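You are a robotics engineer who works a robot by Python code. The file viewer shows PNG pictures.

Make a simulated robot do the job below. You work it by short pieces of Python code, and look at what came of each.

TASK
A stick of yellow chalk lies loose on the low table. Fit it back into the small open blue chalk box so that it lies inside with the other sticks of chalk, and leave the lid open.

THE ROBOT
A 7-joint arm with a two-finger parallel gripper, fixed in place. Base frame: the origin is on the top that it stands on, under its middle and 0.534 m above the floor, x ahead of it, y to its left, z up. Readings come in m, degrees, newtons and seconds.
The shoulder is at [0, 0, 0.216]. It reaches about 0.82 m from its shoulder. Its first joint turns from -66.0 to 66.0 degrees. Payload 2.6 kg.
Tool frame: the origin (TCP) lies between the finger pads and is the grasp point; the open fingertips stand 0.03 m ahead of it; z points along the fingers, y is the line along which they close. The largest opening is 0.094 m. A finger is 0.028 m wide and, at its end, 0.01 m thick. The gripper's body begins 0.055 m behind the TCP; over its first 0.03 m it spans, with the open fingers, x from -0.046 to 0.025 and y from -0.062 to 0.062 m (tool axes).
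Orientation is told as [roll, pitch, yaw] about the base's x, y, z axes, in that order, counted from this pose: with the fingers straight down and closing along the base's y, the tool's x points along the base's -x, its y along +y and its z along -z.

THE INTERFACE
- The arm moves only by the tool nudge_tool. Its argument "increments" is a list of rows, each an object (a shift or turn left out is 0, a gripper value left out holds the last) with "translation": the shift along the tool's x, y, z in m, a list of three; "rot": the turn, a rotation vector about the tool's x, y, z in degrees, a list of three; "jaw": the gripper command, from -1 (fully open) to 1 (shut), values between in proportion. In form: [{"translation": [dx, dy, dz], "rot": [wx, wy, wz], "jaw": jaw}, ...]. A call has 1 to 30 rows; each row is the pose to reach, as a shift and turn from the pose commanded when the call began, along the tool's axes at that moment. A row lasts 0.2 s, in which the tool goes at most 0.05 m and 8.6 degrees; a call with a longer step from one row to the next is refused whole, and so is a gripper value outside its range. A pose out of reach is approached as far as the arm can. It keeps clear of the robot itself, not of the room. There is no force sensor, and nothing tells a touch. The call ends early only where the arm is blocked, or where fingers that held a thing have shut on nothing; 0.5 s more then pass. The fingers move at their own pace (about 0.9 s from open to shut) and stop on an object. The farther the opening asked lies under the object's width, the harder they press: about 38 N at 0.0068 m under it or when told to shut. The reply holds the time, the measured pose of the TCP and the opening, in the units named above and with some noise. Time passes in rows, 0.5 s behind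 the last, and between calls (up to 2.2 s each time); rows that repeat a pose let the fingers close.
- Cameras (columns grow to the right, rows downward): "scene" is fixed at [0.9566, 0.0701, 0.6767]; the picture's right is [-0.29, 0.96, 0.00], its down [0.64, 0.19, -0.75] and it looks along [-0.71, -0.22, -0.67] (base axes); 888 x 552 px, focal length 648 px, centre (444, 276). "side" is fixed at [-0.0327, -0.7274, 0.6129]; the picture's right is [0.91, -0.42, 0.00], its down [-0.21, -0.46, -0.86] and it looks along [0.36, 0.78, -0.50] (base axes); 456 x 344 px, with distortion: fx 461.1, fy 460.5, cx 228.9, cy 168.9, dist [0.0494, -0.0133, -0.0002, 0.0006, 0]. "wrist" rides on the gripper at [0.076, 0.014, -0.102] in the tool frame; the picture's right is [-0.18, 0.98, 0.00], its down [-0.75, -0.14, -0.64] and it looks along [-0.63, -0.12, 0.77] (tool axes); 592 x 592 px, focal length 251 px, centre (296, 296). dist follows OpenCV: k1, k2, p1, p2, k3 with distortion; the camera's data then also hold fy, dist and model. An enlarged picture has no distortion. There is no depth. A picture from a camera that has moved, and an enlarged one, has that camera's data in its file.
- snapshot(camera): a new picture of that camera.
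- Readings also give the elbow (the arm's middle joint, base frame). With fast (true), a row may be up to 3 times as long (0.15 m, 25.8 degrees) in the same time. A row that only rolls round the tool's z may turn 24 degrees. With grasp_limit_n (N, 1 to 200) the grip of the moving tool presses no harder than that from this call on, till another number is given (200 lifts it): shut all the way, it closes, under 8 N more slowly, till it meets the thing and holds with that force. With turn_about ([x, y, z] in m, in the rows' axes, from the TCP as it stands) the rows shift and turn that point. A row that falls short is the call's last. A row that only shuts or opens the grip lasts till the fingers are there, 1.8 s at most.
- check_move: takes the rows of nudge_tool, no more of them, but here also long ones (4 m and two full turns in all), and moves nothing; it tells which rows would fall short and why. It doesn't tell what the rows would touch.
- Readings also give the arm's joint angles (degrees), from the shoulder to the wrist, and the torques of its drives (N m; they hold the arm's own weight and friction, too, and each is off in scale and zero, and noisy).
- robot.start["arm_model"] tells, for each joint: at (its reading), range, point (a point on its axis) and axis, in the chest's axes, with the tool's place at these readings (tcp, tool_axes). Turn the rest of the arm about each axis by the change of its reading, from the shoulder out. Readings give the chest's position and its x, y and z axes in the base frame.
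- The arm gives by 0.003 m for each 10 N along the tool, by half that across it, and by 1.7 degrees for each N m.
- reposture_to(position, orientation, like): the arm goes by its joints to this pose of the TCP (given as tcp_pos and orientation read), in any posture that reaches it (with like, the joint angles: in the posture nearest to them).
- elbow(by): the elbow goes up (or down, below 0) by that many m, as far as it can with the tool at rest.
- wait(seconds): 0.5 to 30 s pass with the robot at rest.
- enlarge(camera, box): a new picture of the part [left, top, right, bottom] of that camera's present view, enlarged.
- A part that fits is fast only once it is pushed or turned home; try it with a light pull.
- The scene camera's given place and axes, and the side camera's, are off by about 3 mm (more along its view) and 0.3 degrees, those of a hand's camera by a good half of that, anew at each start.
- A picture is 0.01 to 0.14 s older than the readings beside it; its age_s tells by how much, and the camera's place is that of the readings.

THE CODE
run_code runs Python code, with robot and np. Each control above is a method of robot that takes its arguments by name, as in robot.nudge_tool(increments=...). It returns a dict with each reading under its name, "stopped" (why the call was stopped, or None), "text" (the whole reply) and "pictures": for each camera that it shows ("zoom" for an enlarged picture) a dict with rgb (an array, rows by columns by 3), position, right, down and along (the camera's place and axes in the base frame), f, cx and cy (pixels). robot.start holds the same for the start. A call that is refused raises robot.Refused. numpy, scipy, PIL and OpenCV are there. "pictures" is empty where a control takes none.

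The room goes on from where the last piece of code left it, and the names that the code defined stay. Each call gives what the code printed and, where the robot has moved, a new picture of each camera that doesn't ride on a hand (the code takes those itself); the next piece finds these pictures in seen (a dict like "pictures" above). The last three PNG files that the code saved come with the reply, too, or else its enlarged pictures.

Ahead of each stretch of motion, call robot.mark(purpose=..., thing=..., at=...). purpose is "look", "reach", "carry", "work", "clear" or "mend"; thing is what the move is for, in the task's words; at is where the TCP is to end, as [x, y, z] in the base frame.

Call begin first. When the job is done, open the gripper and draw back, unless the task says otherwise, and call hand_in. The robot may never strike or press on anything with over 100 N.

Request:
begin()

```text
The code runs in /workdir/runs/start0.
t: 0.0
tcp_pos: [0.3042, -0.2306, 0.3316]
orientation: [0.1, -0.1, 0.0]
gripper_width: 0.0939
joint angles: [35.3, 8.0, -2.1, 84.8, -33.0, 105.5, -70.8]
joint torques: [-0.03, -6.35, -0.16, -5.73, 0.0, 0.03, 0.01]
elbow: [0.0554, -0.0402, 0.5188]
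chest position: [-0.0004, 0.0001, 0.2158]
chest axes: [[1.0, 0.0, 0.0], [0.0, 1.0, 0.0], [0.0, 0.0, 1.0]]
at 0 s; pictures: scene, side
```

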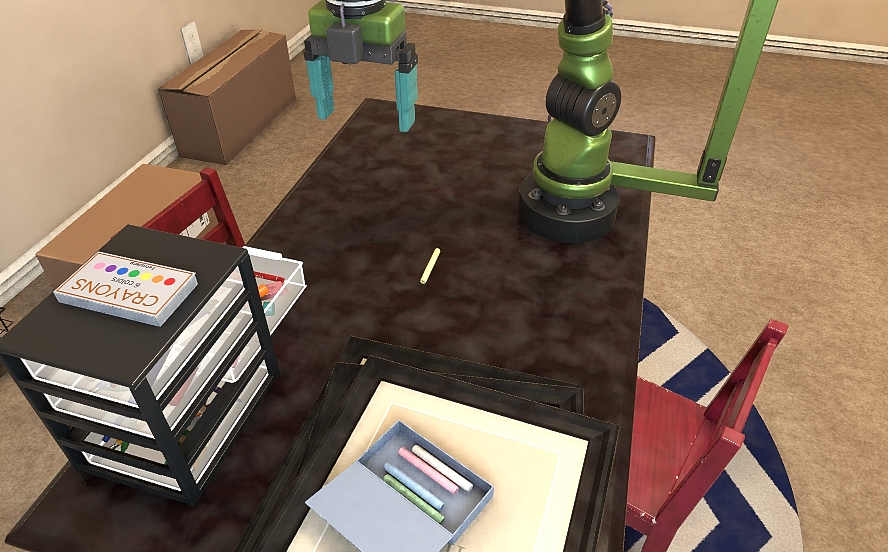

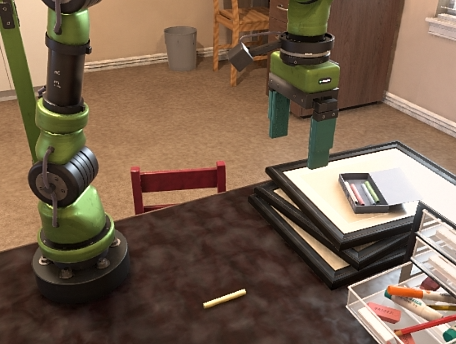

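```python
from PIL import Image
print(robot.start.keys())
print(robot.start['arm_model'])
for k,v in robot.start['pictures'].items():
    print(k,{a:b for a,b in v.items() if a!='rgb'})
z1=robot.enlarge(camera='scene',box=[290,390,530,552])['pictures']['zoom']
z2=robot.enlarge(camera='scene',box=[380,220,480,310])['pictures']['zoom']
z3=robot.enlarge(camera='side',box=[325,150,430,230])['pictures']['zoom']
for z in (z1,z2,z3): print(z['rgb'].shape,{a:b for a,b in z.items() if a!='rgb'})
```

```text
dict_keys(['stopped', 'text', 't', 'tcp_pos', 'orientation', 'gripper_width', 'joint angles', 'joint torques', 'elbow', 'chest position', 'chest axes', 'pictures', 'arm_model'])
{'at': [35.29, 8.01, -2.12, 84.84, -33.03, 105.49, -70.75], 'range': [[-64.0, 64.0], [-84.0, 118.0], [-147.0, 147.0], [2.0, 147.0], [-164.0, 164.0], [-164.0, 164.0], [-172.0, 172.0]], 'point': [[0.0, 0.0, -0.116], [0.0, 0.0, 0.0], [0.0106, -0.0075, 0.0921], [0.0571, -0.0417, 0.3031], [0.137, -0.1026, 0.3259], [0.3042, -0.2305, 0.3155], [0.3042, -0.2305, 0.2505]], 'axis': [[0.0, 0.0, -1.0], [0.5777, 0.8162, 0.0], [0.1137, -0.0805, 0.9903], [0.6073, 0.7945, -0.0052], [0.7934, -0.6067, -0.0497], [0.8176, 0.2856, -0.5], [0.0002, -0.0001, -1.0]], 'slides': [False, False, False, False, False, False, False], 'tcp': [0.3043, -0.2305, 0.1155], 'tool_axes': [[-1.0, -0.0003, -0.0002], [-0.0003, 1.0, -0.0001], [0.0002, -0.0001, -1.0]]}
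scene {'position': array([0.9566, 0.0701, 0.6767]), 'right': array([-0.2901,  0.957 ,  0.    ]), 'down': array([ 0.6373,  0.1932, -0.746 ]), 'along': array([-0.714 , -0.2165, -0.6659]), 'f': 647.8, 'cx': 444.0, 'cy': 276.0, 'age_s': 0.092}
wrist {'position': array([ 0.2276, -0.2166,  0.4351]), 'right': array([1.830e-01, 9.832e-01, 5.000e-04]), 'down': array([ 0.7529, -0.1405,  0.643 ]), 'along': array([ 0.6322, -0.1173, -0.7658]), 'f': 250.8, 'cx': 296.0, 'cy': 296.0, 'age_s': 0.046}
side {'position': array([-0.0327, -0.7274,  0.6129]), 'right': array([ 0.9075, -0.4201,  0.    ]), 'down': array([-0.211 , -0.4557, -0.8648]), 'along': array([ 0.3633,  0.7848, -0.5022]), 'f': 461.1, 'cx': 228.9, 'cy': 168.9, 'fy': 460.5, 'dist': array([ 0.0494, -0.0133, -0.0002,  0.0006,  0.    ]), 'model': 'radial', 'age_s': 0.076}
(552, 888, 3) {'position': array([0.9566, 0.0701, 0.6767]), 'right': array([-0.2901,  0.957 ,  0.    ]), 'down': array([ 0.6373,  0.1932, -0.746 ]), 'along': array([-0.714 , -0.2165, -0.6659]), 'f': 2207.4, 'cx': 559.9, 'cy': -388.4, 'age_s': 0.092}
(552, 888, 3) {'position': array([0.9566, 0.0701, 0.6767]), 'right': array([-0.2901,  0.957 ,  0.    ]), 'down': array([ 0.6373,  0.1932, -0.746 ]), 'along': array([-0.714 , -0.2165, -0.6659]), 'f': 3973.3, 'cx': 529.9, 'cy': 343.5, 'age_s': 0.092}
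(347, 456, 3) {'position': array([-0.0327, -0.7274,  0.6129]), 'right': array([ 0.9075, -0.4201,  0.    ]), 'down': array([-0.211 , -0.4557, -0.8648]), 'along': array([ 0.3633,  0.7848, -0.5022]), 'f': 2003.3, 'cx': -412.8, 'cy': 81.8, 'age_s': 0.076}
at 0 s; pictures: 002_zoom.png, 003_zoom.png, 004_zoom.png
```

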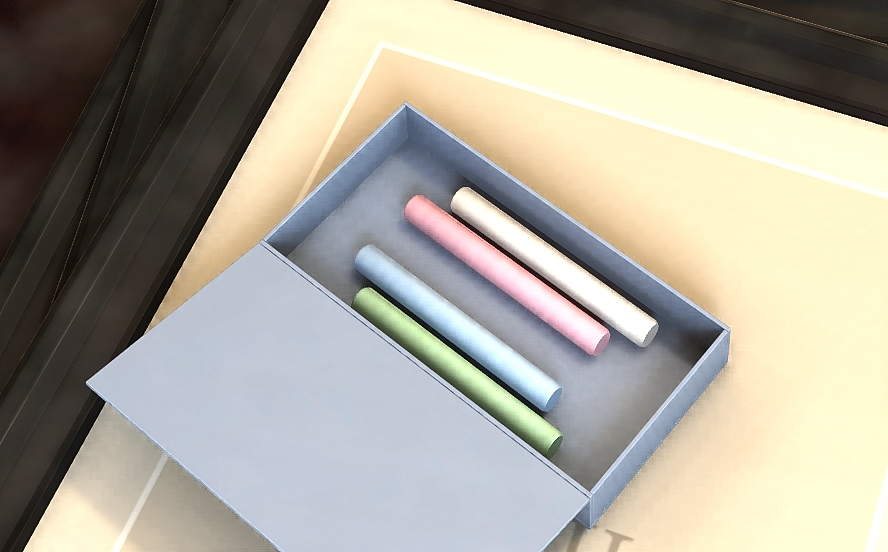

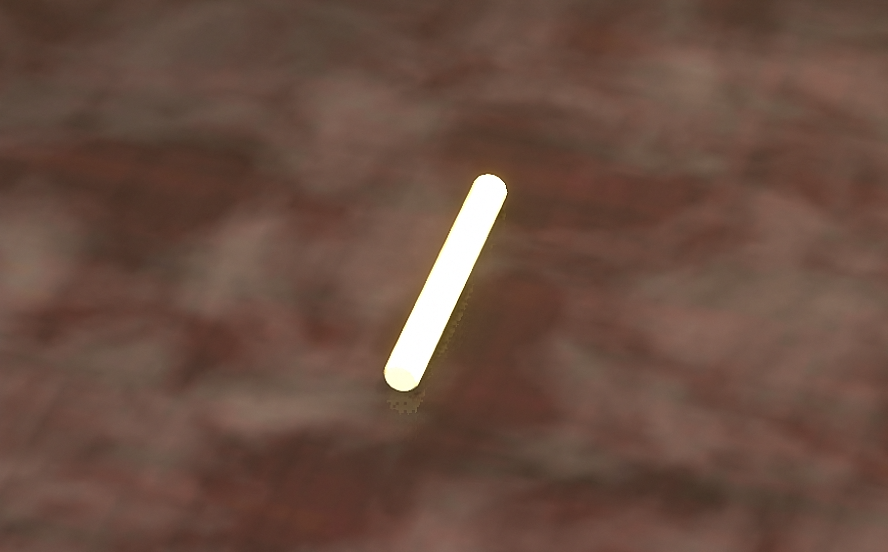

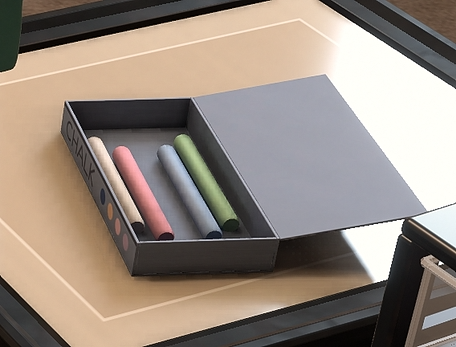

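```python
z4=robot.enlarge(camera='side',box=[187,270,263,328])['pictures']['zoom']
z5=robot.enlarge(camera='side',box=[330,163,406,221])['pictures']['zoom']
w0=robot.snapshot(camera='wrist')['pictures']['wrist']
def up(p,name,s=2):
    im=Image.fromarray(p['rgb']); im.resize((im.width*s,im.height*s),Image.LANCZOS).save(name)
up(z4,'a.png');up(z5,'b.png');up(w0,'c.png')
for z in (z4,z5): print(z['rgb'].shape,{a:b for a,b in z.items() if a!='rgb'})
```

```text
(347, 456, 3) {'position': array([-0.0327, -0.7274,  0.6129]), 'right': array([ 0.9075, -0.4201,  0.    ]), 'down': array([-0.211 , -0.4557, -0.8648]), 'along': array([ 0.3633,  0.7848, -0.5022]), 'f': 2772.0, 'cx': 251.3, 'cy': -606.4, 'age_s': 0.076}
(347, 456, 3) {'position': array([-0.0327, -0.7274,  0.6129]), 'right': array([ 0.9075, -0.4201,  0.    ]), 'down': array([-0.211 , -0.4557, -0.8648]), 'along': array([ 0.3633,  0.7848, -0.5022]), 'f': 2761.9, 'cx': -600.2, 'cy': 35.4, 'age_s': 0.076}
at 0 s; pictures: a.png, b.png, c.png
```

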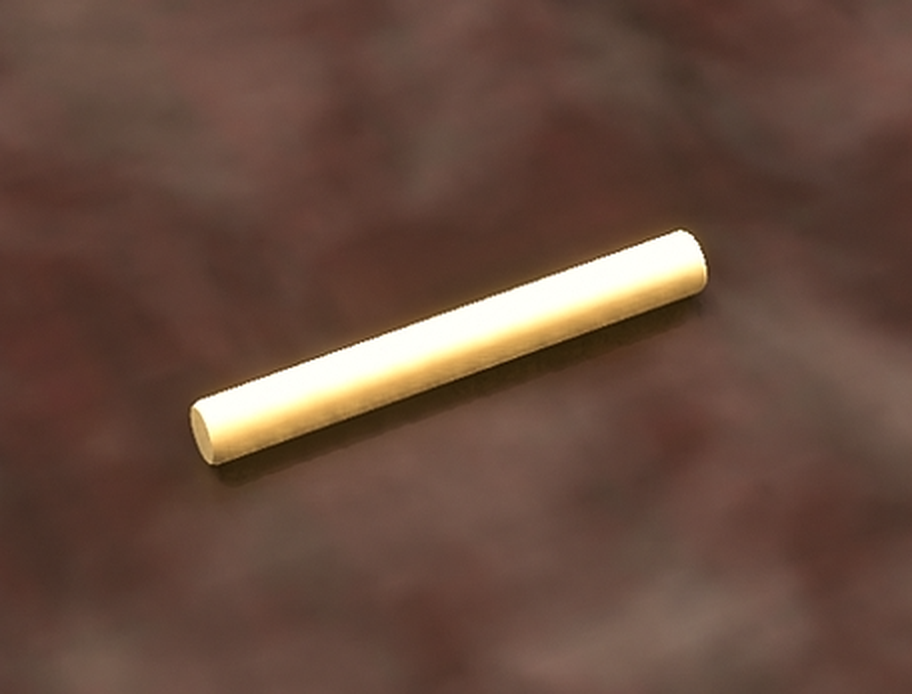

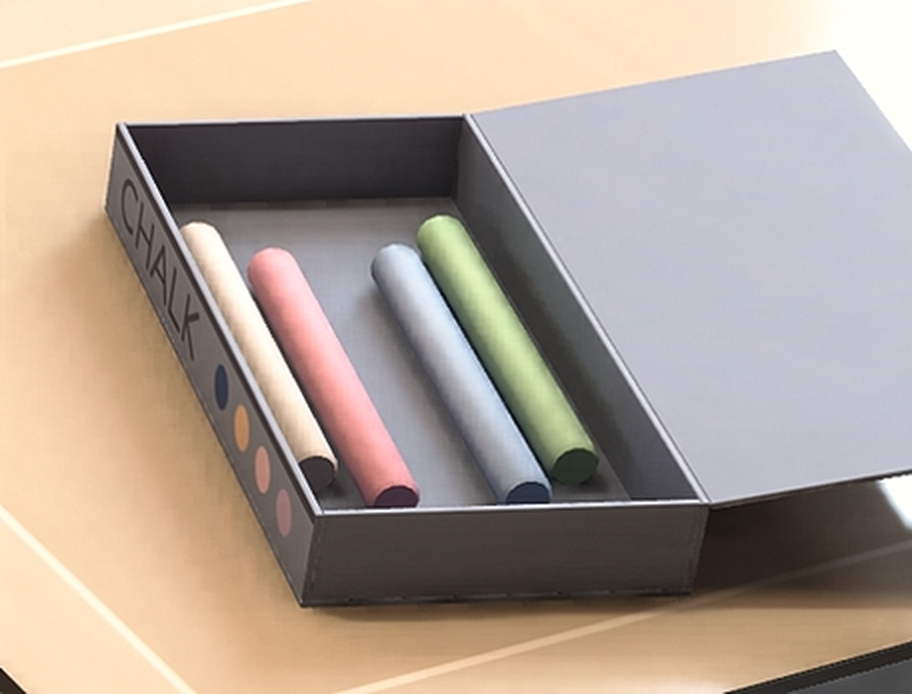

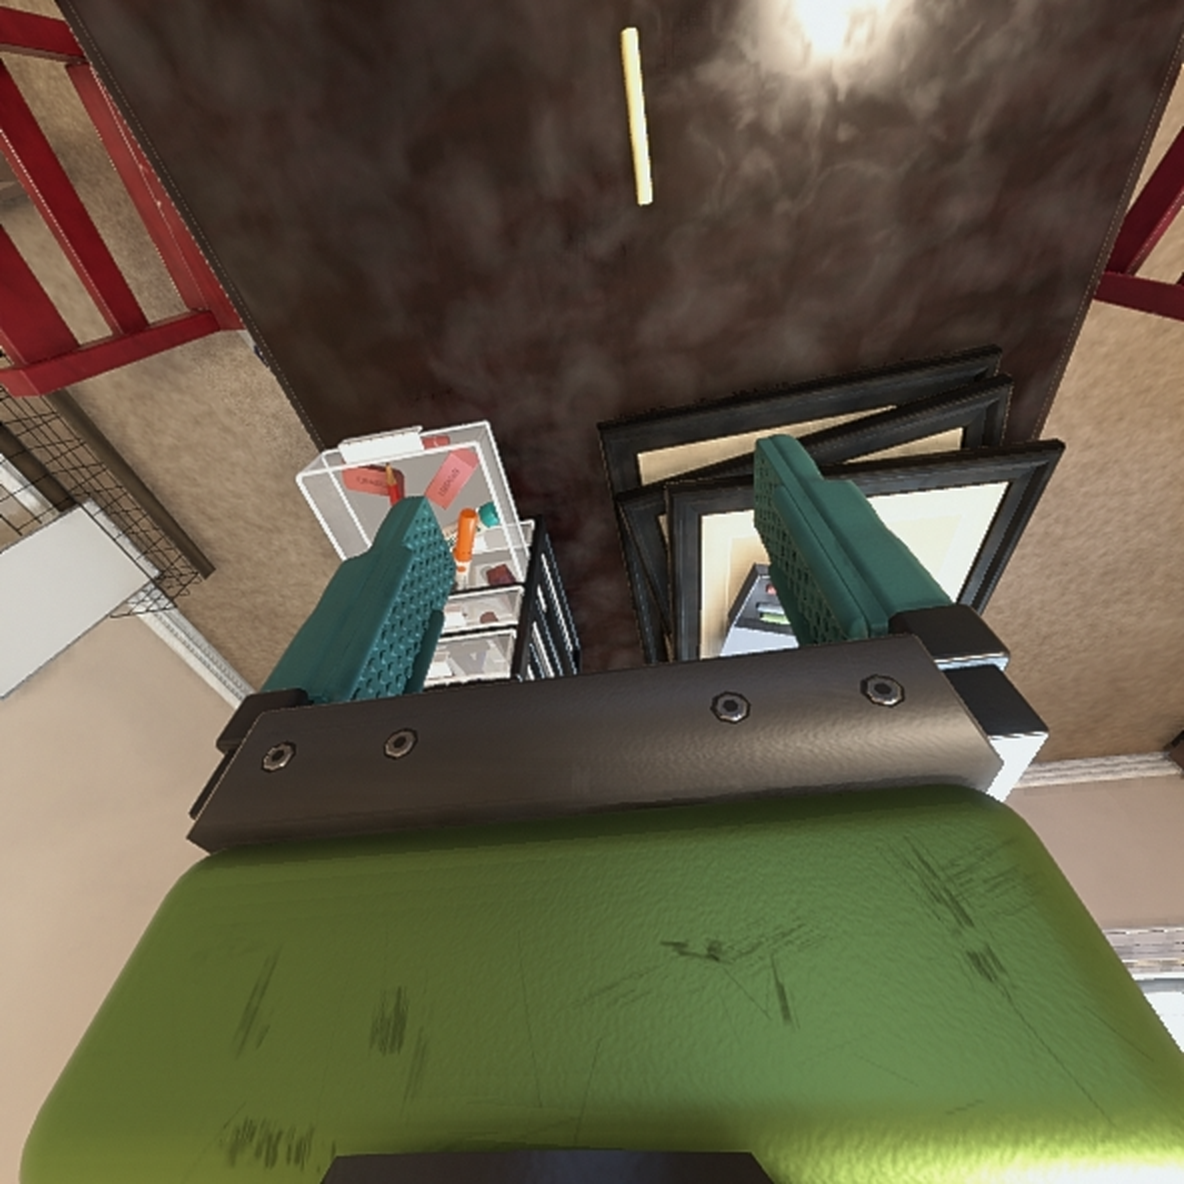

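```python
np.set_printoptions(precision=4,suppress=True)
def ray(p,u,v):
    d=p['along']+p['right']*(u-p['cx'])/p['f']+p['down']*(v-p['cy'])/p.get('fy',p['f'])
    return np.array(p['position']),d/np.linalg.norm(d)
def tri(*obs):
    A=np.zeros((3,3));b=np.zeros(3);rs=[]
    for p,u,v in obs:
        o,d=ray(p,u,v);M=np.eye(3)-np.outer(d,d);A+=M;b+=M@o;rs.append((o,M))
    x=np.linalg.solve(A,b)
    return x,np.array([np.linalg.norm(M@(x-o)) for o,M in rs])
def onz(p,u,v,z):
    o,d=ray(p,u,v);return o+d*(z-o[2])/d[2]
def proj(p,X):
    q=np.array(X)-p['position'];return np.array([p['cx']+p['f']*(q@p['right'])/(q@p['along']),p['cy']+p['f']*(q@p['down'])/(q@p['along'])])
print('near',tri((z2,490,189),(z4,101,216),(w0,314.5,15)))
print('far',tri((z2,401,377),(z4,347.5,129.5),(w0,322.7,101.5)))
for o in ((z2,490,189),(z4,101,216),(w0,314.5,15),(z2,401,377),(z4,347.5,129.5),(w0,322.7,101.5)): print(onz(*o,0.005))
print('rim')
C=[tri((z1,406,103),(z5,318/2,513/2)),tri((z1,730,329),(z5,119/2,124/2)),tri((z1,591,495),(z5,468/2,115/2)),tri((z1,262,241),(z5,704/2,502/2))]
for c in C:print(c)
for i in range(4): 
    d=C[(i+1)%4][0]-C[i][0];print(np.linalg.norm(d),np.degrees(np.arctan2(d[1],d[0])))
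print('pink',tri((z1,414,207),(z5,397/2,500/2)),tri((z1,601,344),(z5,269/2,265/2)))
print('blue',tri((z1,365,256),(z5,528/2,498/2)),tri((z1,553,399),(z5,392/2,261/2)))
print('green',tri((z1,362,299),(z5,575/2,465/2)),tri((z1,555,446),(z5,438/2,232/2)))
print('white',tri((z1,461,199),(z5,315/2,472/2)),tri((z1,650,335),(z5,197/2,238/2)))
```

```text
near (array([ 0.1702, -0.1815, -0.0036]), array([0.0019, 0.0013, 0.0022]))
far (array([ 0.2511, -0.181 , -0.0025]), array([0.0028, 0.0011, 0.0022]))
[ 0.1805 -0.1763  0.005 ]
[ 0.1688 -0.1887  0.005 ]
[ 0.1703 -0.184   0.005 ]
[ 0.2579 -0.1756  0.005 ]
[ 0.2487 -0.1881  0.005 ]
[ 0.2507 -0.1838  0.005 ]
rim
(array([ 0.5465, -0.11  ,  0.0568]), array([0.0016, 0.0016]))
(array([0.5965, 0.0146, 0.0569]), array([0.0013, 0.0013]))
(array([ 0.6604, -0.0118,  0.0573]), array([0.0016, 0.0016]))
(array([ 0.61  , -0.1361,  0.0571]), array([0.0018, 0.0018]))
0.13426197446633978 68.17250443552639
0.06919574368892091 -22.47709254658287
0.13415714143294796 -112.05310089245594
0.06866555958585899 157.60645390736707
pink (array([ 0.576 , -0.0975,  0.0433]), array([0.0019, 0.0019])) (array([ 0.6054, -0.024 ,  0.0436]), array([0.0011, 0.0011]))
blue (array([ 0.5979, -0.1067,  0.0432]), array([0.0021, 0.0021])) (array([ 0.6276, -0.033 ,  0.0438]), array([0.0012, 0.0012]))
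green (array([ 0.6128, -0.1021,  0.0433]), array([0.002, 0.002])) (array([ 0.6423, -0.0282,  0.044 ]), array([0.0015, 0.0015]))
white (array([ 0.5685, -0.0837,  0.0431]), array([0.0019, 0.0019])) (array([ 0.5983, -0.0102,  0.044 ]), array([0.0014, 0.0014]))
at 0 s; pictures: none, as the robot has not moved
```

```python
f1=robot.enlarge(camera='side',box=[250,85,360,175])['pictures']['zoom']
f2=robot.enlarge(camera='scene',box=[290,45,438,137])['pictures']['zoom']
f3=robot.enlarge(camera='wrist',box=[160,150,460,450])['pictures']['zoom']
from PIL import ImageDraw
tcp=np.array(robot.start['tcp_pos'])
def show(p,pts,name,s=2,lines=()):
    im=Image.fromarray(p['rgb']); im=im.resize((int(im.width*s),int(im.height*s)),Image.LANCZOS);d=ImageDraw.Draw(im)
    for X in pts:
        u,v=proj(p,X)*s;d.ellipse([u-2,v-2,u+2,v+2],fill=(255,0,0))
    for A,B in lines:
        d.line([tuple(proj(p,A)*s),tuple(proj(p,B)*s)],fill=(255,0,255))
    im.save(name)
pts=[tcp+np.array([sx*0.014,sy*(0.047+t),-0.03]) for sx in(-1,1) for sy in(-1,1) for t in (0,0.01)]
show(f1,pts,'a.png',2.5);show(f2,pts,'b.png',1.5);show(f3,pts,'c.png')
```

```text
at 0 s; pictures: a.png, b.png, c.png
```

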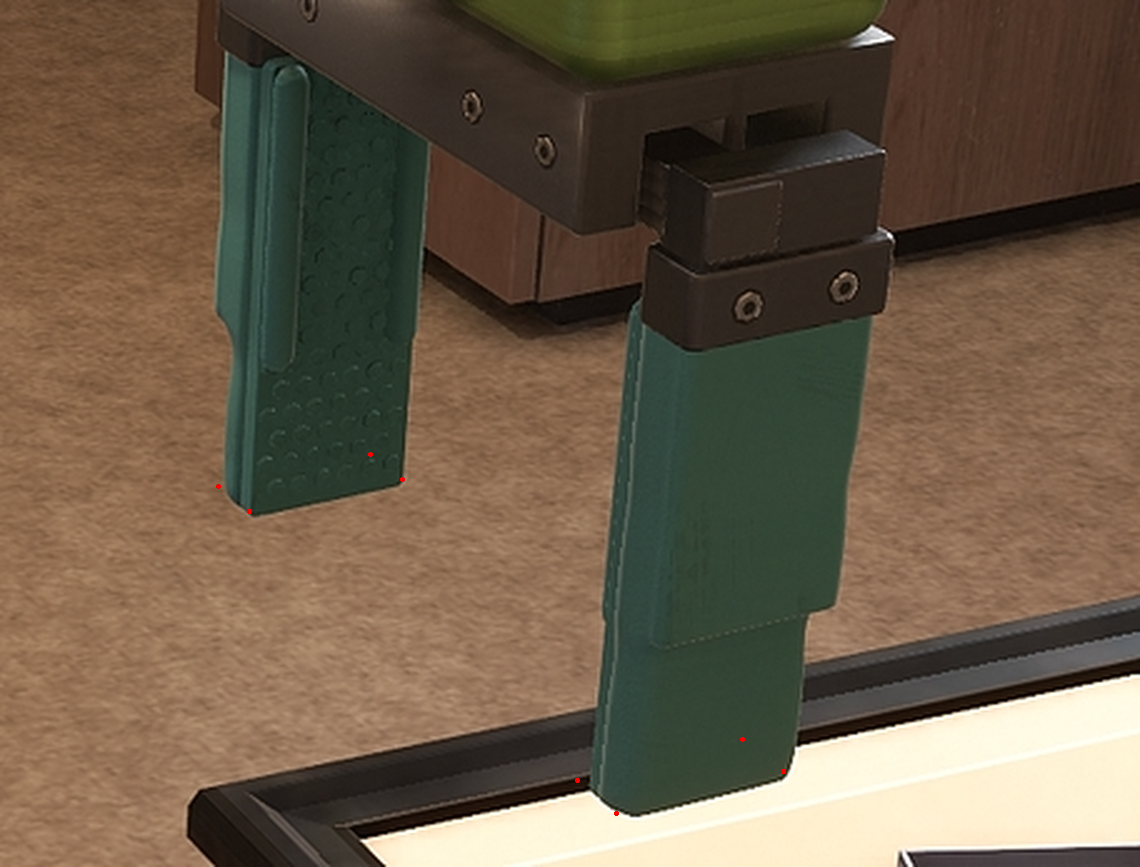

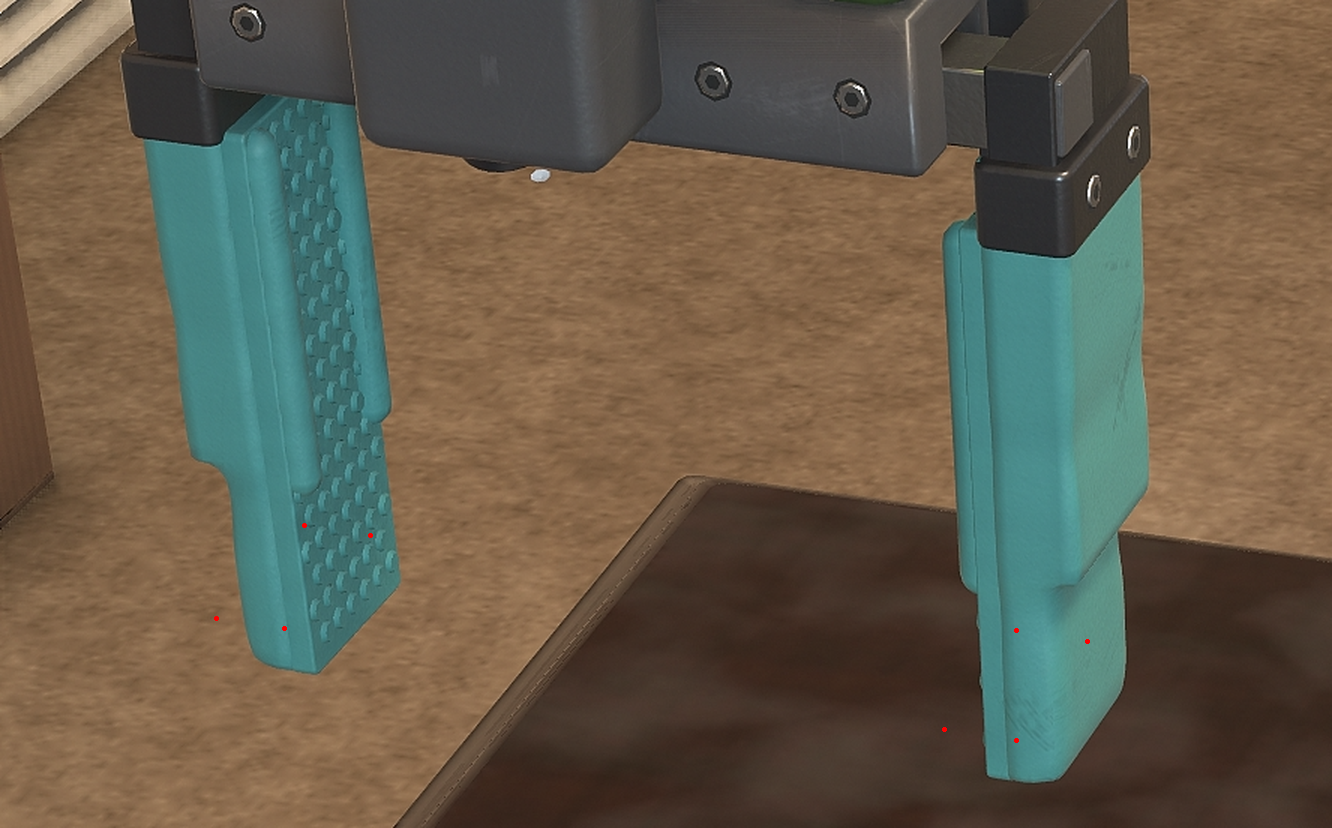

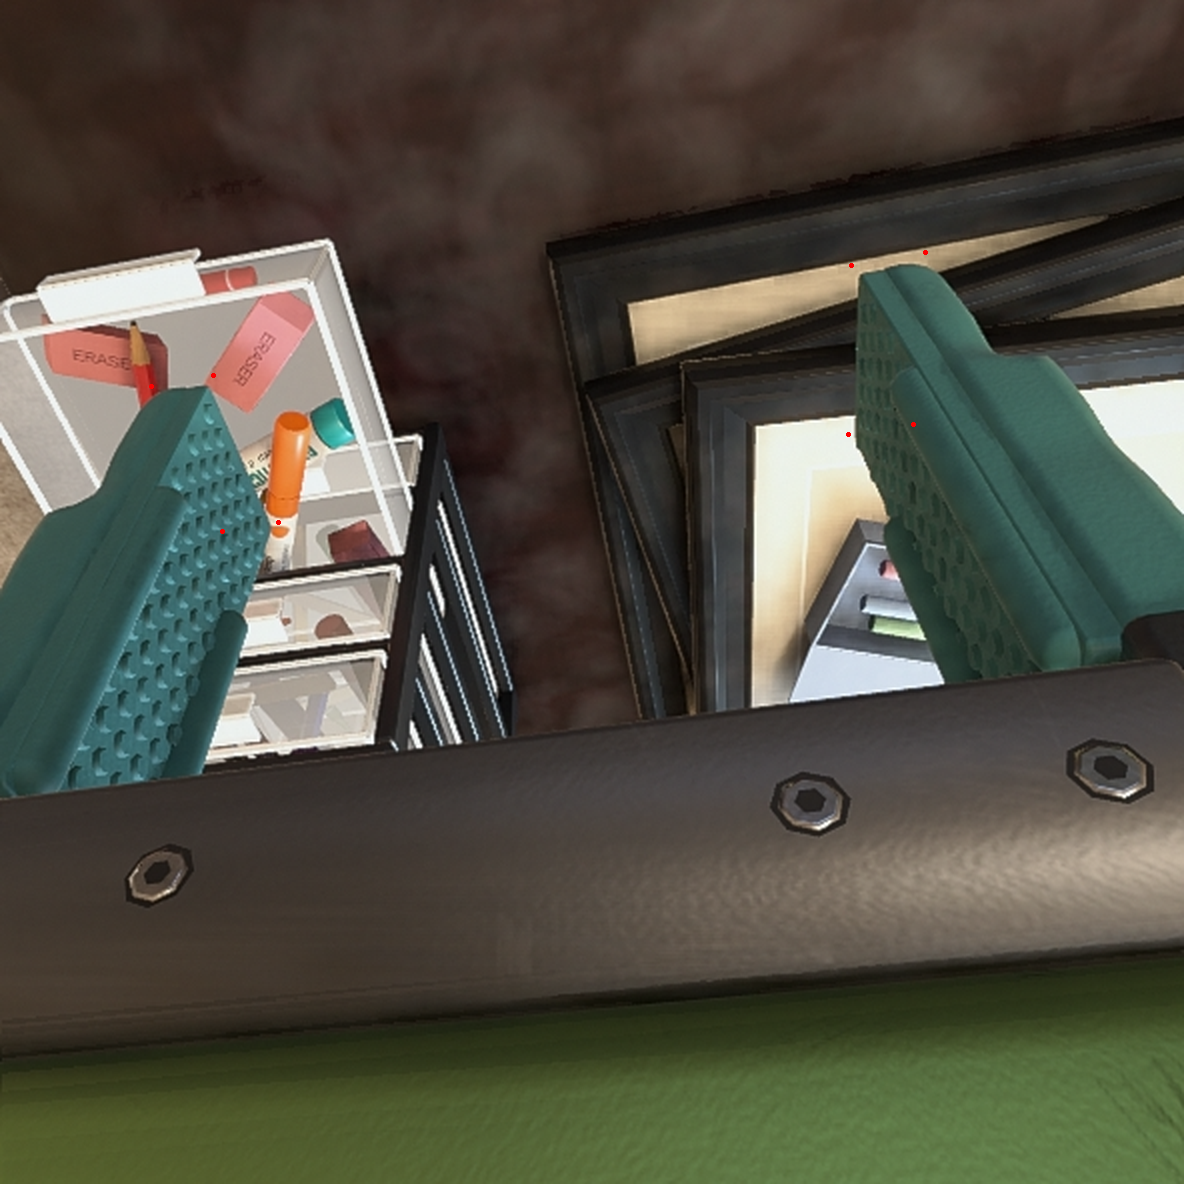

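```python
from scipy.spatial.transform import Rotation as R
from scipy.optimize import least_squares
R0=np.diag([-1.,1,-1])
def Rt(o): return R.from_euler('xyz',o,degrees=True).as_matrix()@R0
CAM={'scene':0,'side':1,'wrist':2}
def corr(p,cam,E):
    e=E[6*CAM[cam]:6*CAM[cam]+6]
    M=np.stack([p['right'],p['down'],p['along']],1)
    M2=M@R.from_rotvec(e[3:]).as_matrix()
    q=dict(p);q['position']=p['position']+M@e[:3];q['right'],q['down'],q['along']=M2.T
    return q
# known points (fingertip inner corners; the pads' base face stands 0.6 mm behind the studs)
def tipc(r,sx,sy):
    return np.array(r['tcp_pos'])+Rt(r['orientation'])@np.array([sx*0.0135,sy*(r['gripper_width']/2+0.0006),0.03])
s0=robot.start
known=[('side',f1,251/2.5,516/2.5,tipc(s0,1,1)),('side',f1,403/2.5,485/2.5,tipc(s0,-1,1)),
('scene',f2,317/1.5,674/1.5,tipc(s0,-1,-1)),('scene',f2,400/1.5,583/1.5,tipc(s0,1,-1)),('scene',f2,987/1.5,777/1.5,tipc(s0,-1,1)),
('wrist',f3,860/2,274/2,tipc(s0,1,1)),('wrist',f3,856/2,442/2,tipc(s0,-1,1)),('wrist',f3,207/2,386/2,tipc(s0,1,-1)),('wrist',f3,268/2,528/2,tipc(s0,-1,-1))]
free={'y_near':[('scene',z2,490,189),('side',z4,101,216),('wrist',w0,314.5,15)],
'y_far':[('scene',z2,401,377),('side',z4,347.5,129.5),('wrist',w0,322.7,101.5)],
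'c0':[('scene',z1,406,103),('side',z5,159,256.5),('wrist',f3,856/2,519/2)],
'c1':[('scene',z1,730,329),('side',z5,59.5,62)],
'c2':[('scene',z1,591,495),('side',z5,234,57.5)],
'c3':[('scene',z1,262,241),('side',z5,352,251),('wrist',f3,813/2,644/2)],
'pink0':[('scene',z1,414,207),('side',z5,198.5,250)],'pink1':[('scene',z1,601,344),('side',z5,134.5,132.5)],
'blue0':[('scene',z1,365,256),('side',z5,264,249)],'blue1':[('scene',z1,553,399),('side',z5,196,130.5)]}
def BA(zprior=True,verbose=True):
    names=list(free)
    x0=np.concatenate([np.zeros(18)]+[tri(*[o[1:] for o in free[n]])[0] for n in names])
    sg=np.array([.002,.002,.004,.004,.004,.004]*2+[.0012,.0012,.002,.0025,.0025,.0025])
    def rr(cam,p,u,v,X,E):
        q=corr(p,cam,E);d=(X-q['position'])@q['along']
        return (proj(q,X)-[u,v])/q['f']*d/(0.0004 if cam!='wrist' else 0.0003+0.0012*d)
    def f(x):
        E=x[:18];r=[E/sg]
        for k in known:r.append(rr(*k,E))
        for i,n in enumerate(names):
            X=x[18+3*i:21+3*i]
            for o in free[n]:r.append(rr(*o,X,E))
            if zprior and n.startswith('y_'):r.append([(X[2]-0.0049)/0.0003])
        return np.concatenate(r)
    s=least_squares(f,x0,x_scale=1e-3)
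    P={n:s.x[18+3*i:21+3*i] for i,n in enumerate(names)}
    if verbose:
        print('chi2',2*s.cost,len(s.fun)-len(x0));print(s.x[:18].reshape(3,6))
        for n in P:print(n,P[n])
    return s.x[:18],P
BA(False);E,P=BA(True)
S=corr(s0['pictures']['scene'],'scene',E);D=corr(s0['pictures']['side'],'side',E)
print('drawer top corner',tri((S,247,249),(D,420,203)))
print(onz(S,135,388,tri((S,247,249),(D,420,203))[0][2]))
print('frame corner',tri((S,368,358),(D,340,238)))
```

```text
chi2 158.29953397180446 36
[[-0.0028 -0.0032  0.0006  0.004  -0.0018 -0.0016]
 [ 0.0013 -0.0042  0.0077 -0.0036 -0.0015  0.0047]
 [-0.0004 -0.0013  0.0004 -0.0021  0.0037  0.0003]]
y_near [ 0.1704 -0.184   0.0047]
y_far [ 0.2498 -0.1834  0.0049]
c0 [ 0.5404 -0.1146  0.059 ]
c1 [0.5912 0.0102 0.0592]
c2 [ 0.6549 -0.0159  0.059 ]
c3 [ 0.6051 -0.1396  0.0602]
pink0 [ 0.5708 -0.1015  0.0464]
pink1 [ 0.6    -0.0282  0.046 ]
blue0 [ 0.5927 -0.1106  0.0461]
blue1 [ 0.6222 -0.0371  0.046 ]
chi2 158.4253380144163 38
[[-0.0028 -0.0031  0.0007  0.0042 -0.0018 -0.0017]
 [ 0.0013 -0.0042  0.0078 -0.0036 -0.0015  0.0048]
 [-0.0004 -0.0013  0.0004 -0.002   0.0037  0.0003]]
y_near [ 0.1704 -0.184   0.0049]
y_far [ 0.2497 -0.1834  0.0049]
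c0 [ 0.5404 -0.1146  0.0591]
c1 [0.5911 0.0102 0.0592]
c2 [ 0.6548 -0.0159  0.059 ]
c3 [ 0.605  -0.1396  0.0603]
pink0 [ 0.5708 -0.1015  0.0464]
pink1 [ 0.6    -0.0282  0.046 ]
blue0 [ 0.5926 -0.1106  0.0461]
blue1 [ 0.6221 -0.0371  0.046 ]
drawer top corner (array([ 0.4748, -0.3163,  0.2135]), array([0.0019, 0.0019]))
[ 0.6808 -0.3101  0.2135]
frame corner (array([ 0.4553, -0.1838,  0.0533]), array([0.004, 0.004]))
at 0 s; pictures: none, as the robot has not moved
```

```python
for n in free:
    for cam,p,u,v in free[n]:
        q=corr(p,cam,E);d=(P[n]-q['position'])@q['along'];print(n,cam,(proj(q,P[n])-[u,v])/q['f']*d*1000)
for cam,p,u,v,X in known:
    q=corr(p,cam,E);d=(X-q['position'])@q['along'];print(cam,(proj(q,X)-[u,v])/q['f']*d*1000)
cmd={'p':np.array([0.3042,-0.2305,0.3315]),'R':Rt([0,0,0])}
def jw(w): return float(np.clip(1-2*w/0.094,-1,1))
def rows(poses):
    out=[]
    for p,o,w in poses:
        r={'translation':(cmd['R'].T@(np.array(p)-cmd['p'])).tolist(),'rot':R.from_matrix(cmd['R'].T@Rt(o)).as_rotvec(degrees=True).tolist()}
        if w is not None:r['jaw']=jw(w)
        out.append(r)
    return out
def go(poses,**kw):
    r=robot.nudge_tool(increments=rows(poses),**kw)
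    cmd['p']=np.array(poses[-1][0],float);cmd['R']=Rt(poses[-1][1])
    print(r['text']);return r
print(robot.check_move(increments=rows([([0.21,-0.1837,0.08],[0,0,0.4],0.035),([0.21,-0.1837,0.032],[0,0,0.4],None),([0.23,-0.18,0.12],[0,0,0.4],None),([0.596,-0.069,0.14],[0,0,68],None),([0.596,-0.069,0.08],[0,0,68],None)]))['text'])
```

```text
y_near scene [ 0.3977 -0.0831]
y_near side [ 0.3983 -0.0295]
y_near wrist [-0.698  -0.3088]
y_far scene [-0.2464  0.432 ]
y_far side [ 0.0689 -0.3763]
y_far wrist [-0.5157 -1.2894]
c0 scene [ 0.0424 -0.3884]
c0 side [-0.5667  1.4998]
c0 wrist [3.1886 7.0349]
c1 scene [-0.2353  0.1228]
c1 side [-0.2303 -0.1214]
c2 scene [-0.2244  0.0979]
c2 side [-0.2185 -0.0951]
c3 scene [ 0.3034 -0.0067]
c3 side [ 0.5143 -0.4359]
c3 wrist [-1.1557 -2.8638]
pink0 scene [-0.1341  0.0556]
pink0 side [-0.1304 -0.0537]
pink1 scene [ 0.2073 -0.097 ]
pink1 side [0.2023 0.0947]
blue0 scene [-0.1849  0.0712]
blue0 side [-0.1795 -0.0683]
blue1 scene [ 0.2598 -0.114 ]
blue1 side [0.2531 0.1106]
side [ 0.1946 -0.1728]
side [-0.2556 -0.5204]
scene [-0.0073 -0.0449]
scene [0.0353 0.0463]
scene [-0.3272 -0.2166]
wrist [-0.6028  0.1366]
wrist [-0.6739 -0.6202]
wrist [ 0.4497 -0.0911]
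wrist [ 0.8052 -0.2845]
every row is in reach
at 0 s; pictures: scene, side
```

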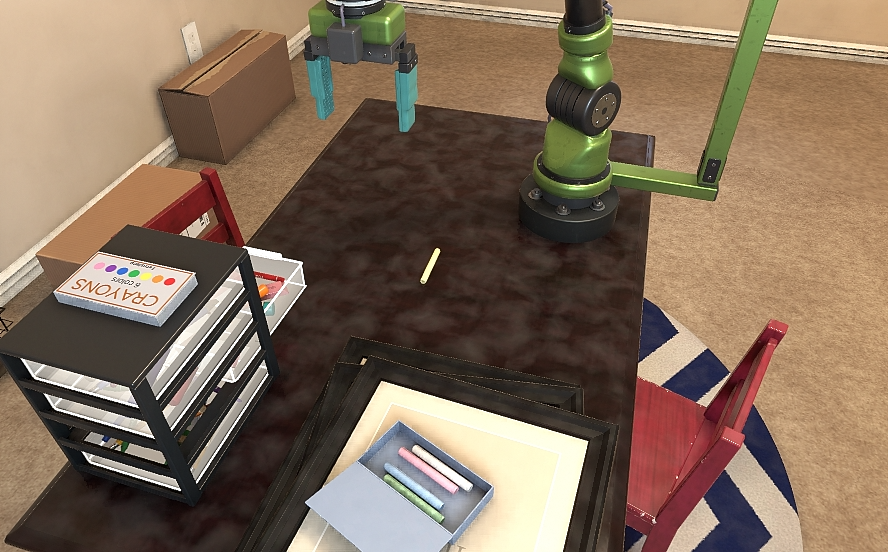

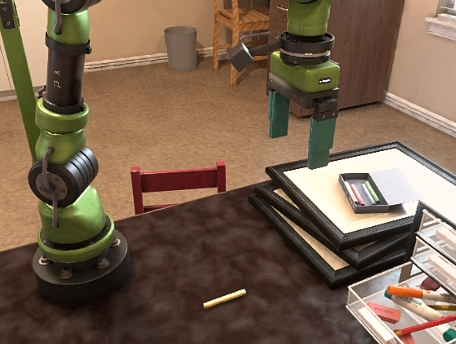

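```python
free['c0']=free['c0'][:2];free['c3']=free['c3'][:2]
E,P=BA(True)
c=(P['y_near']+P['y_far'])/2;d=P['y_far']-P['y_near'];yaw0=np.degrees(np.arctan2(d[1],d[0]));print(c,yaw0)
def ease(t): return 0.5-0.5*np.cos(np.pi*t)
def bez(pts,t):
    pts=[np.array(p,float) for p in pts]
    while len(pts)>1: pts=[a*(1-t)+b*t for a,b in zip(pts[:-1],pts[1:])]
    return pts[0]
pre=np.array([c[0],c[1],0.056])
robot.mark(purpose='reach',thing='yellow chalk',at=[float(c[0]),float(c[1]),0.032])
N=12;p0=cmd['p'].copy()
poses=[(bez([p0,pre+[0,0,0.11],pre],ease(i/N)),[0,0,yaw0*ease(i/N)],0.094+(0.030-0.094)*min(1,i/8)) for i in range(1,N+1)]
r1=go(poses)
w1=robot.enlarge(camera='wrist',box=[196,110,396,310]);r1=w1 if 'tcp_pos' in w1 else r1;print(w1['text']);w1=w1['pictures']['zoom']
g1=robot.enlarge(camera='side',box=[187,255,263,313])['pictures']['zoom']
g2=robot.enlarge(camera='scene',box=[360,205,508,297])['pictures']['zoom']
pts=[tipc(r1,a,b) for a in(-1,1) for b in (-1,1)]+[P['y_near'],P['y_far']]
show(corr(w1,'wrist',E),pts,'a.png');show(corr(g1,'side',E),pts,'b.png');show(corr(g2,'scene',E),pts,'c.png',1.5)
```

```text
chi2 21.156327128749197 34
[[-0.0015 -0.0021 -0.0006  0.0049 -0.0035 -0.0011]
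 [-0.0001 -0.0004  0.0047  0.0017  0.0001  0.0014]
 [ 0.0002 -0.0013  0.0021  0.0012  0.0003 -0.0013]]
y_near [ 0.1705 -0.1846  0.0048]
y_far [ 0.2501 -0.1838  0.005 ]
c0 [ 0.5432 -0.1134  0.0616]
c1 [0.5931 0.0109 0.0613]
c2 [ 0.6569 -0.0151  0.0614]
c3 [ 0.6066 -0.1392  0.0615]
pink0 [ 0.5727 -0.1009  0.0481]
pink1 [ 0.6019 -0.0275  0.0481]
blue0 [ 0.5945 -0.11    0.0478]
blue1 [ 0.6241 -0.0364  0.0482]
[ 0.2103 -0.1842  0.0049] 0.5518949308651558
t: 2.9
tcp_pos: [0.2111, -0.1846, 0.0559]
orientation: [0.0, 0.0, 0.5]
gripper_width: 0.0301
joint angles: [36.9, 13.7, -4.6, 136.4, -6.6, 34.7, -52.7]
joint torques: [-0.07, -4.74, -0.17, -3.64, 0.02, -0.02, 0.06]
elbow: [0.078, -0.0602, 0.5107]
joints allow a turn about the tool's z of: [350.0, -130.0]
chest position: [-0.0004, 0.0001, 0.2158]
chest axes: [[1.0, 0.0, 0.0], [0.0, 1.0, 0.0], [0.0, 0.0, 1.0]]
2.96 times; it has an f, cx and cy of its own
at 3 s; pictures: scene, side, a.png, b.png, c.png
```

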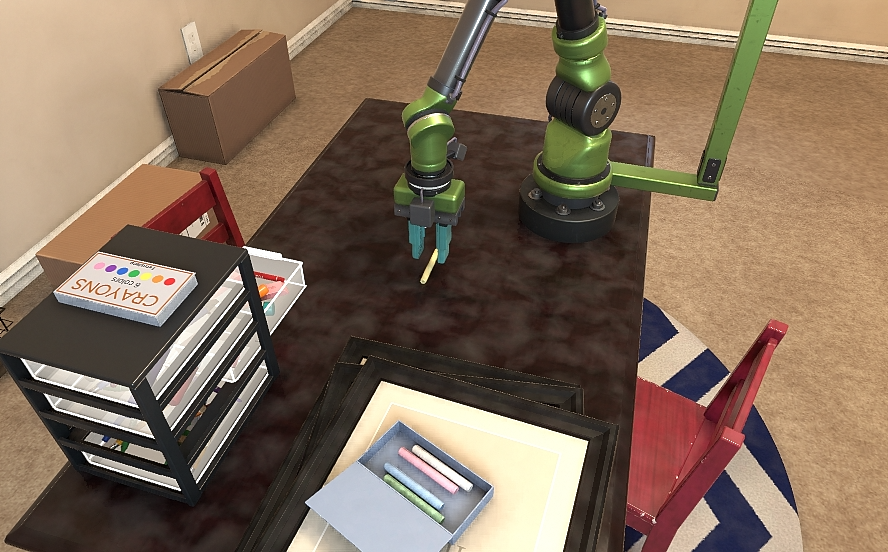

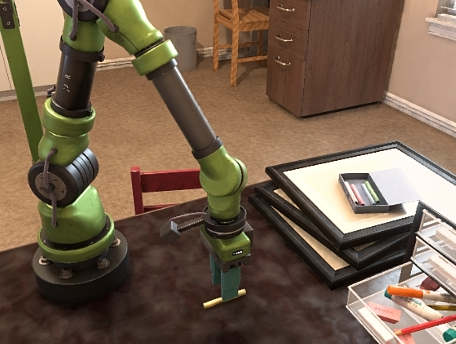

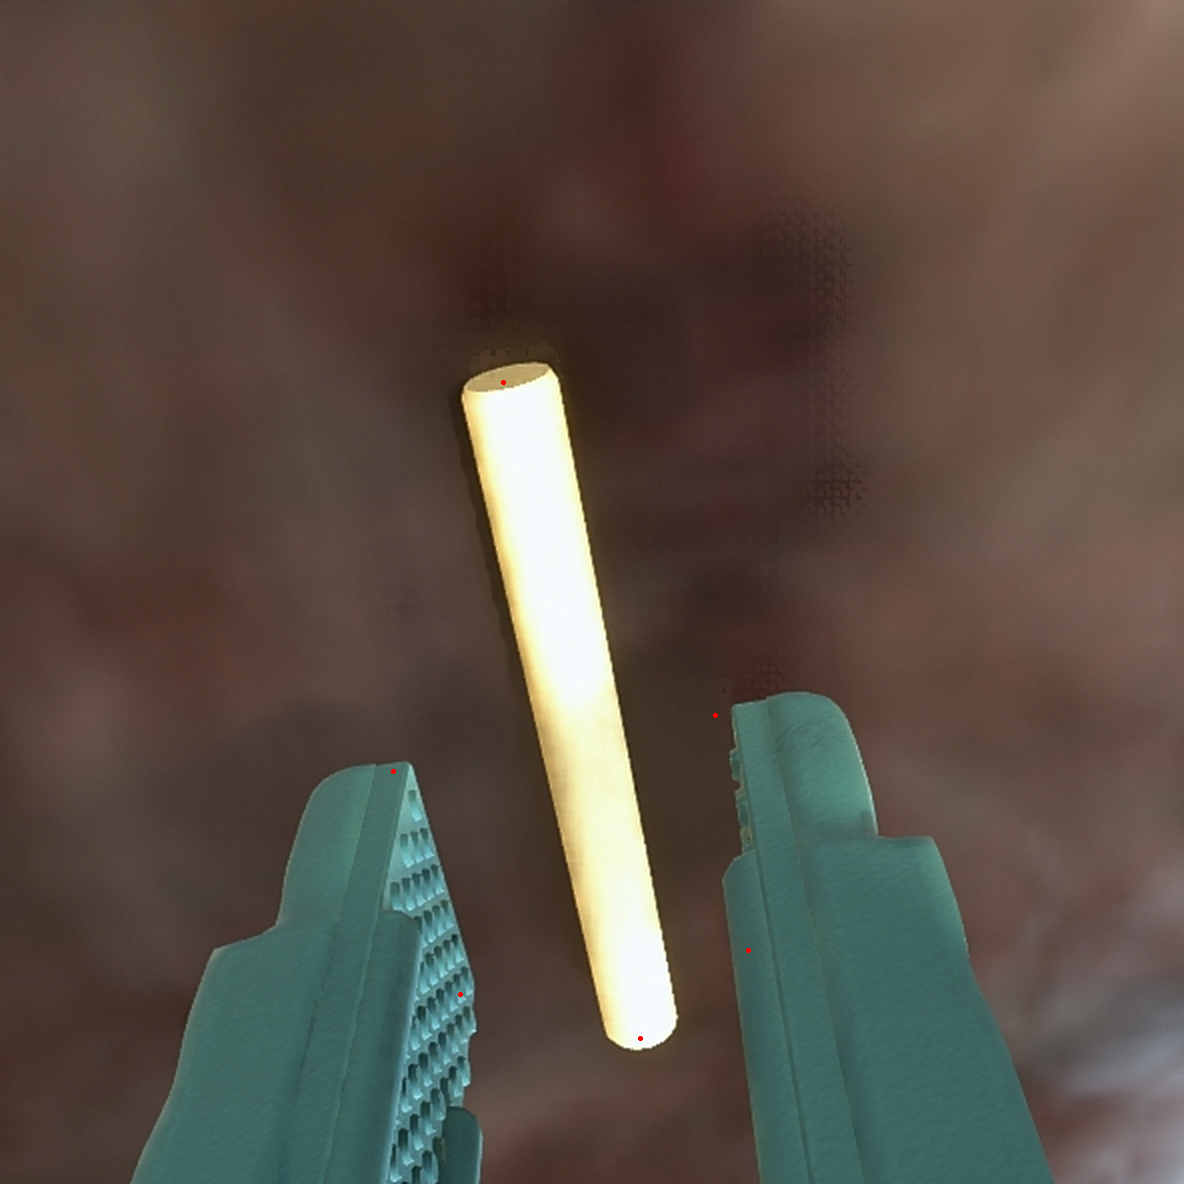

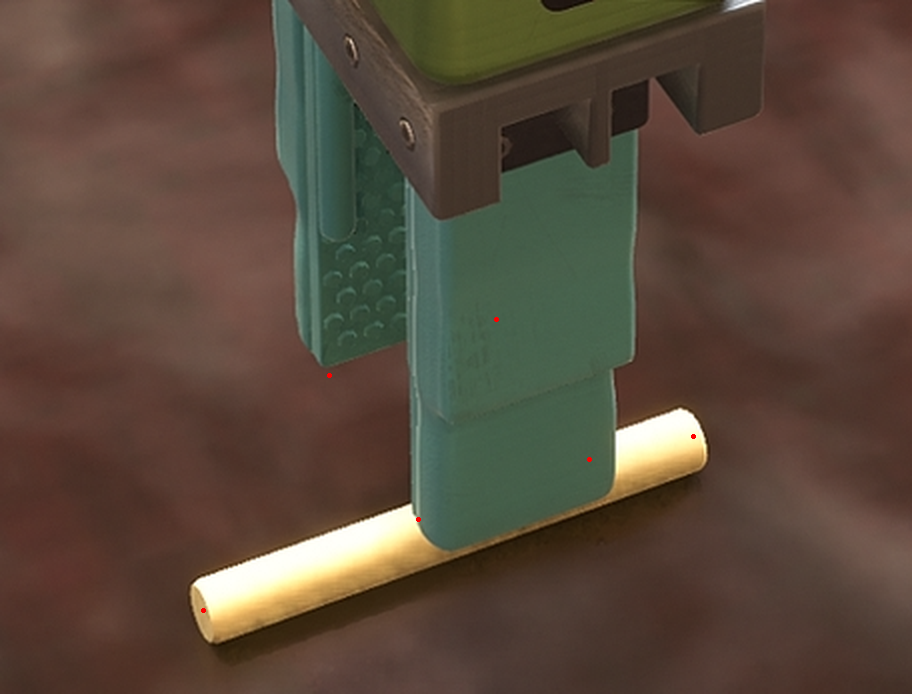

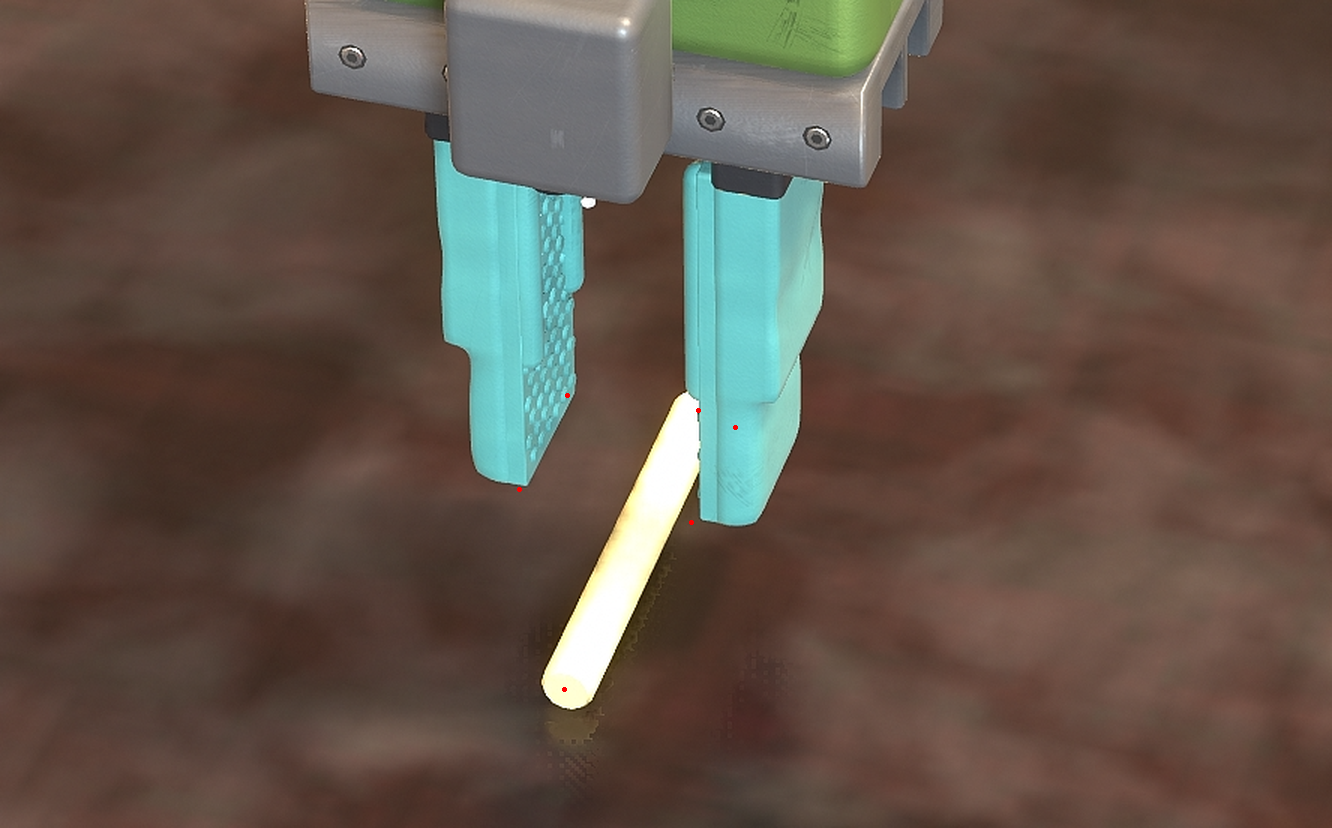

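```python
for i in range(3):
    s=robot.snapshot(camera='wrist');print(s.keys(), s.get('tcp_pos'),s['pictures']['wrist']['position'],s['pictures']['wrist']['along'])
print(w1['position'],w1['along'],r1['tcp_pos'],r1['orientation'])
for rr_,w in((s0,w0),(s0,f3),(r1,w1)):
    M=Rt(rr_['orientation']);print(M.T@(w['position']-np.array(rr_['tcp_pos'])),M.T@w['along'],M.T@w['right'])
```

```text
dict_keys(['stopped', 'text', 'taken', 'pictures']) None [ 0.134  -0.17    0.1587] [ 0.6337 -0.1112 -0.7656]
dict_keys(['stopped', 'text', 'taken', 'pictures']) None [ 0.134  -0.17    0.1587] [ 0.6337 -0.1112 -0.7656]
dict_keys(['stopped', 'text', 'taken', 'pictures']) None [ 0.134  -0.17    0.1587] [ 0.6337 -0.1112 -0.7656]
[ 0.134  -0.17    0.1587] [ 0.6337 -0.1112 -0.7656] [0.2111, -0.1846, 0.0559] [0.0, 0.0, 0.5]
[ 0.0764  0.0142 -0.1036] [-0.6309 -0.1186  0.7667] [-0.183   0.9832  0.0015]
[ 0.0764  0.0142 -0.1036] [-0.6309 -0.1186  0.7667] [-0.183   0.9832  0.0015]
[ 0.077   0.0153 -0.1028] [-0.6327 -0.1167  0.7656] [-0.1836  0.983  -0.0018]
at 3 s; pictures: none, as the robot has not moved
```

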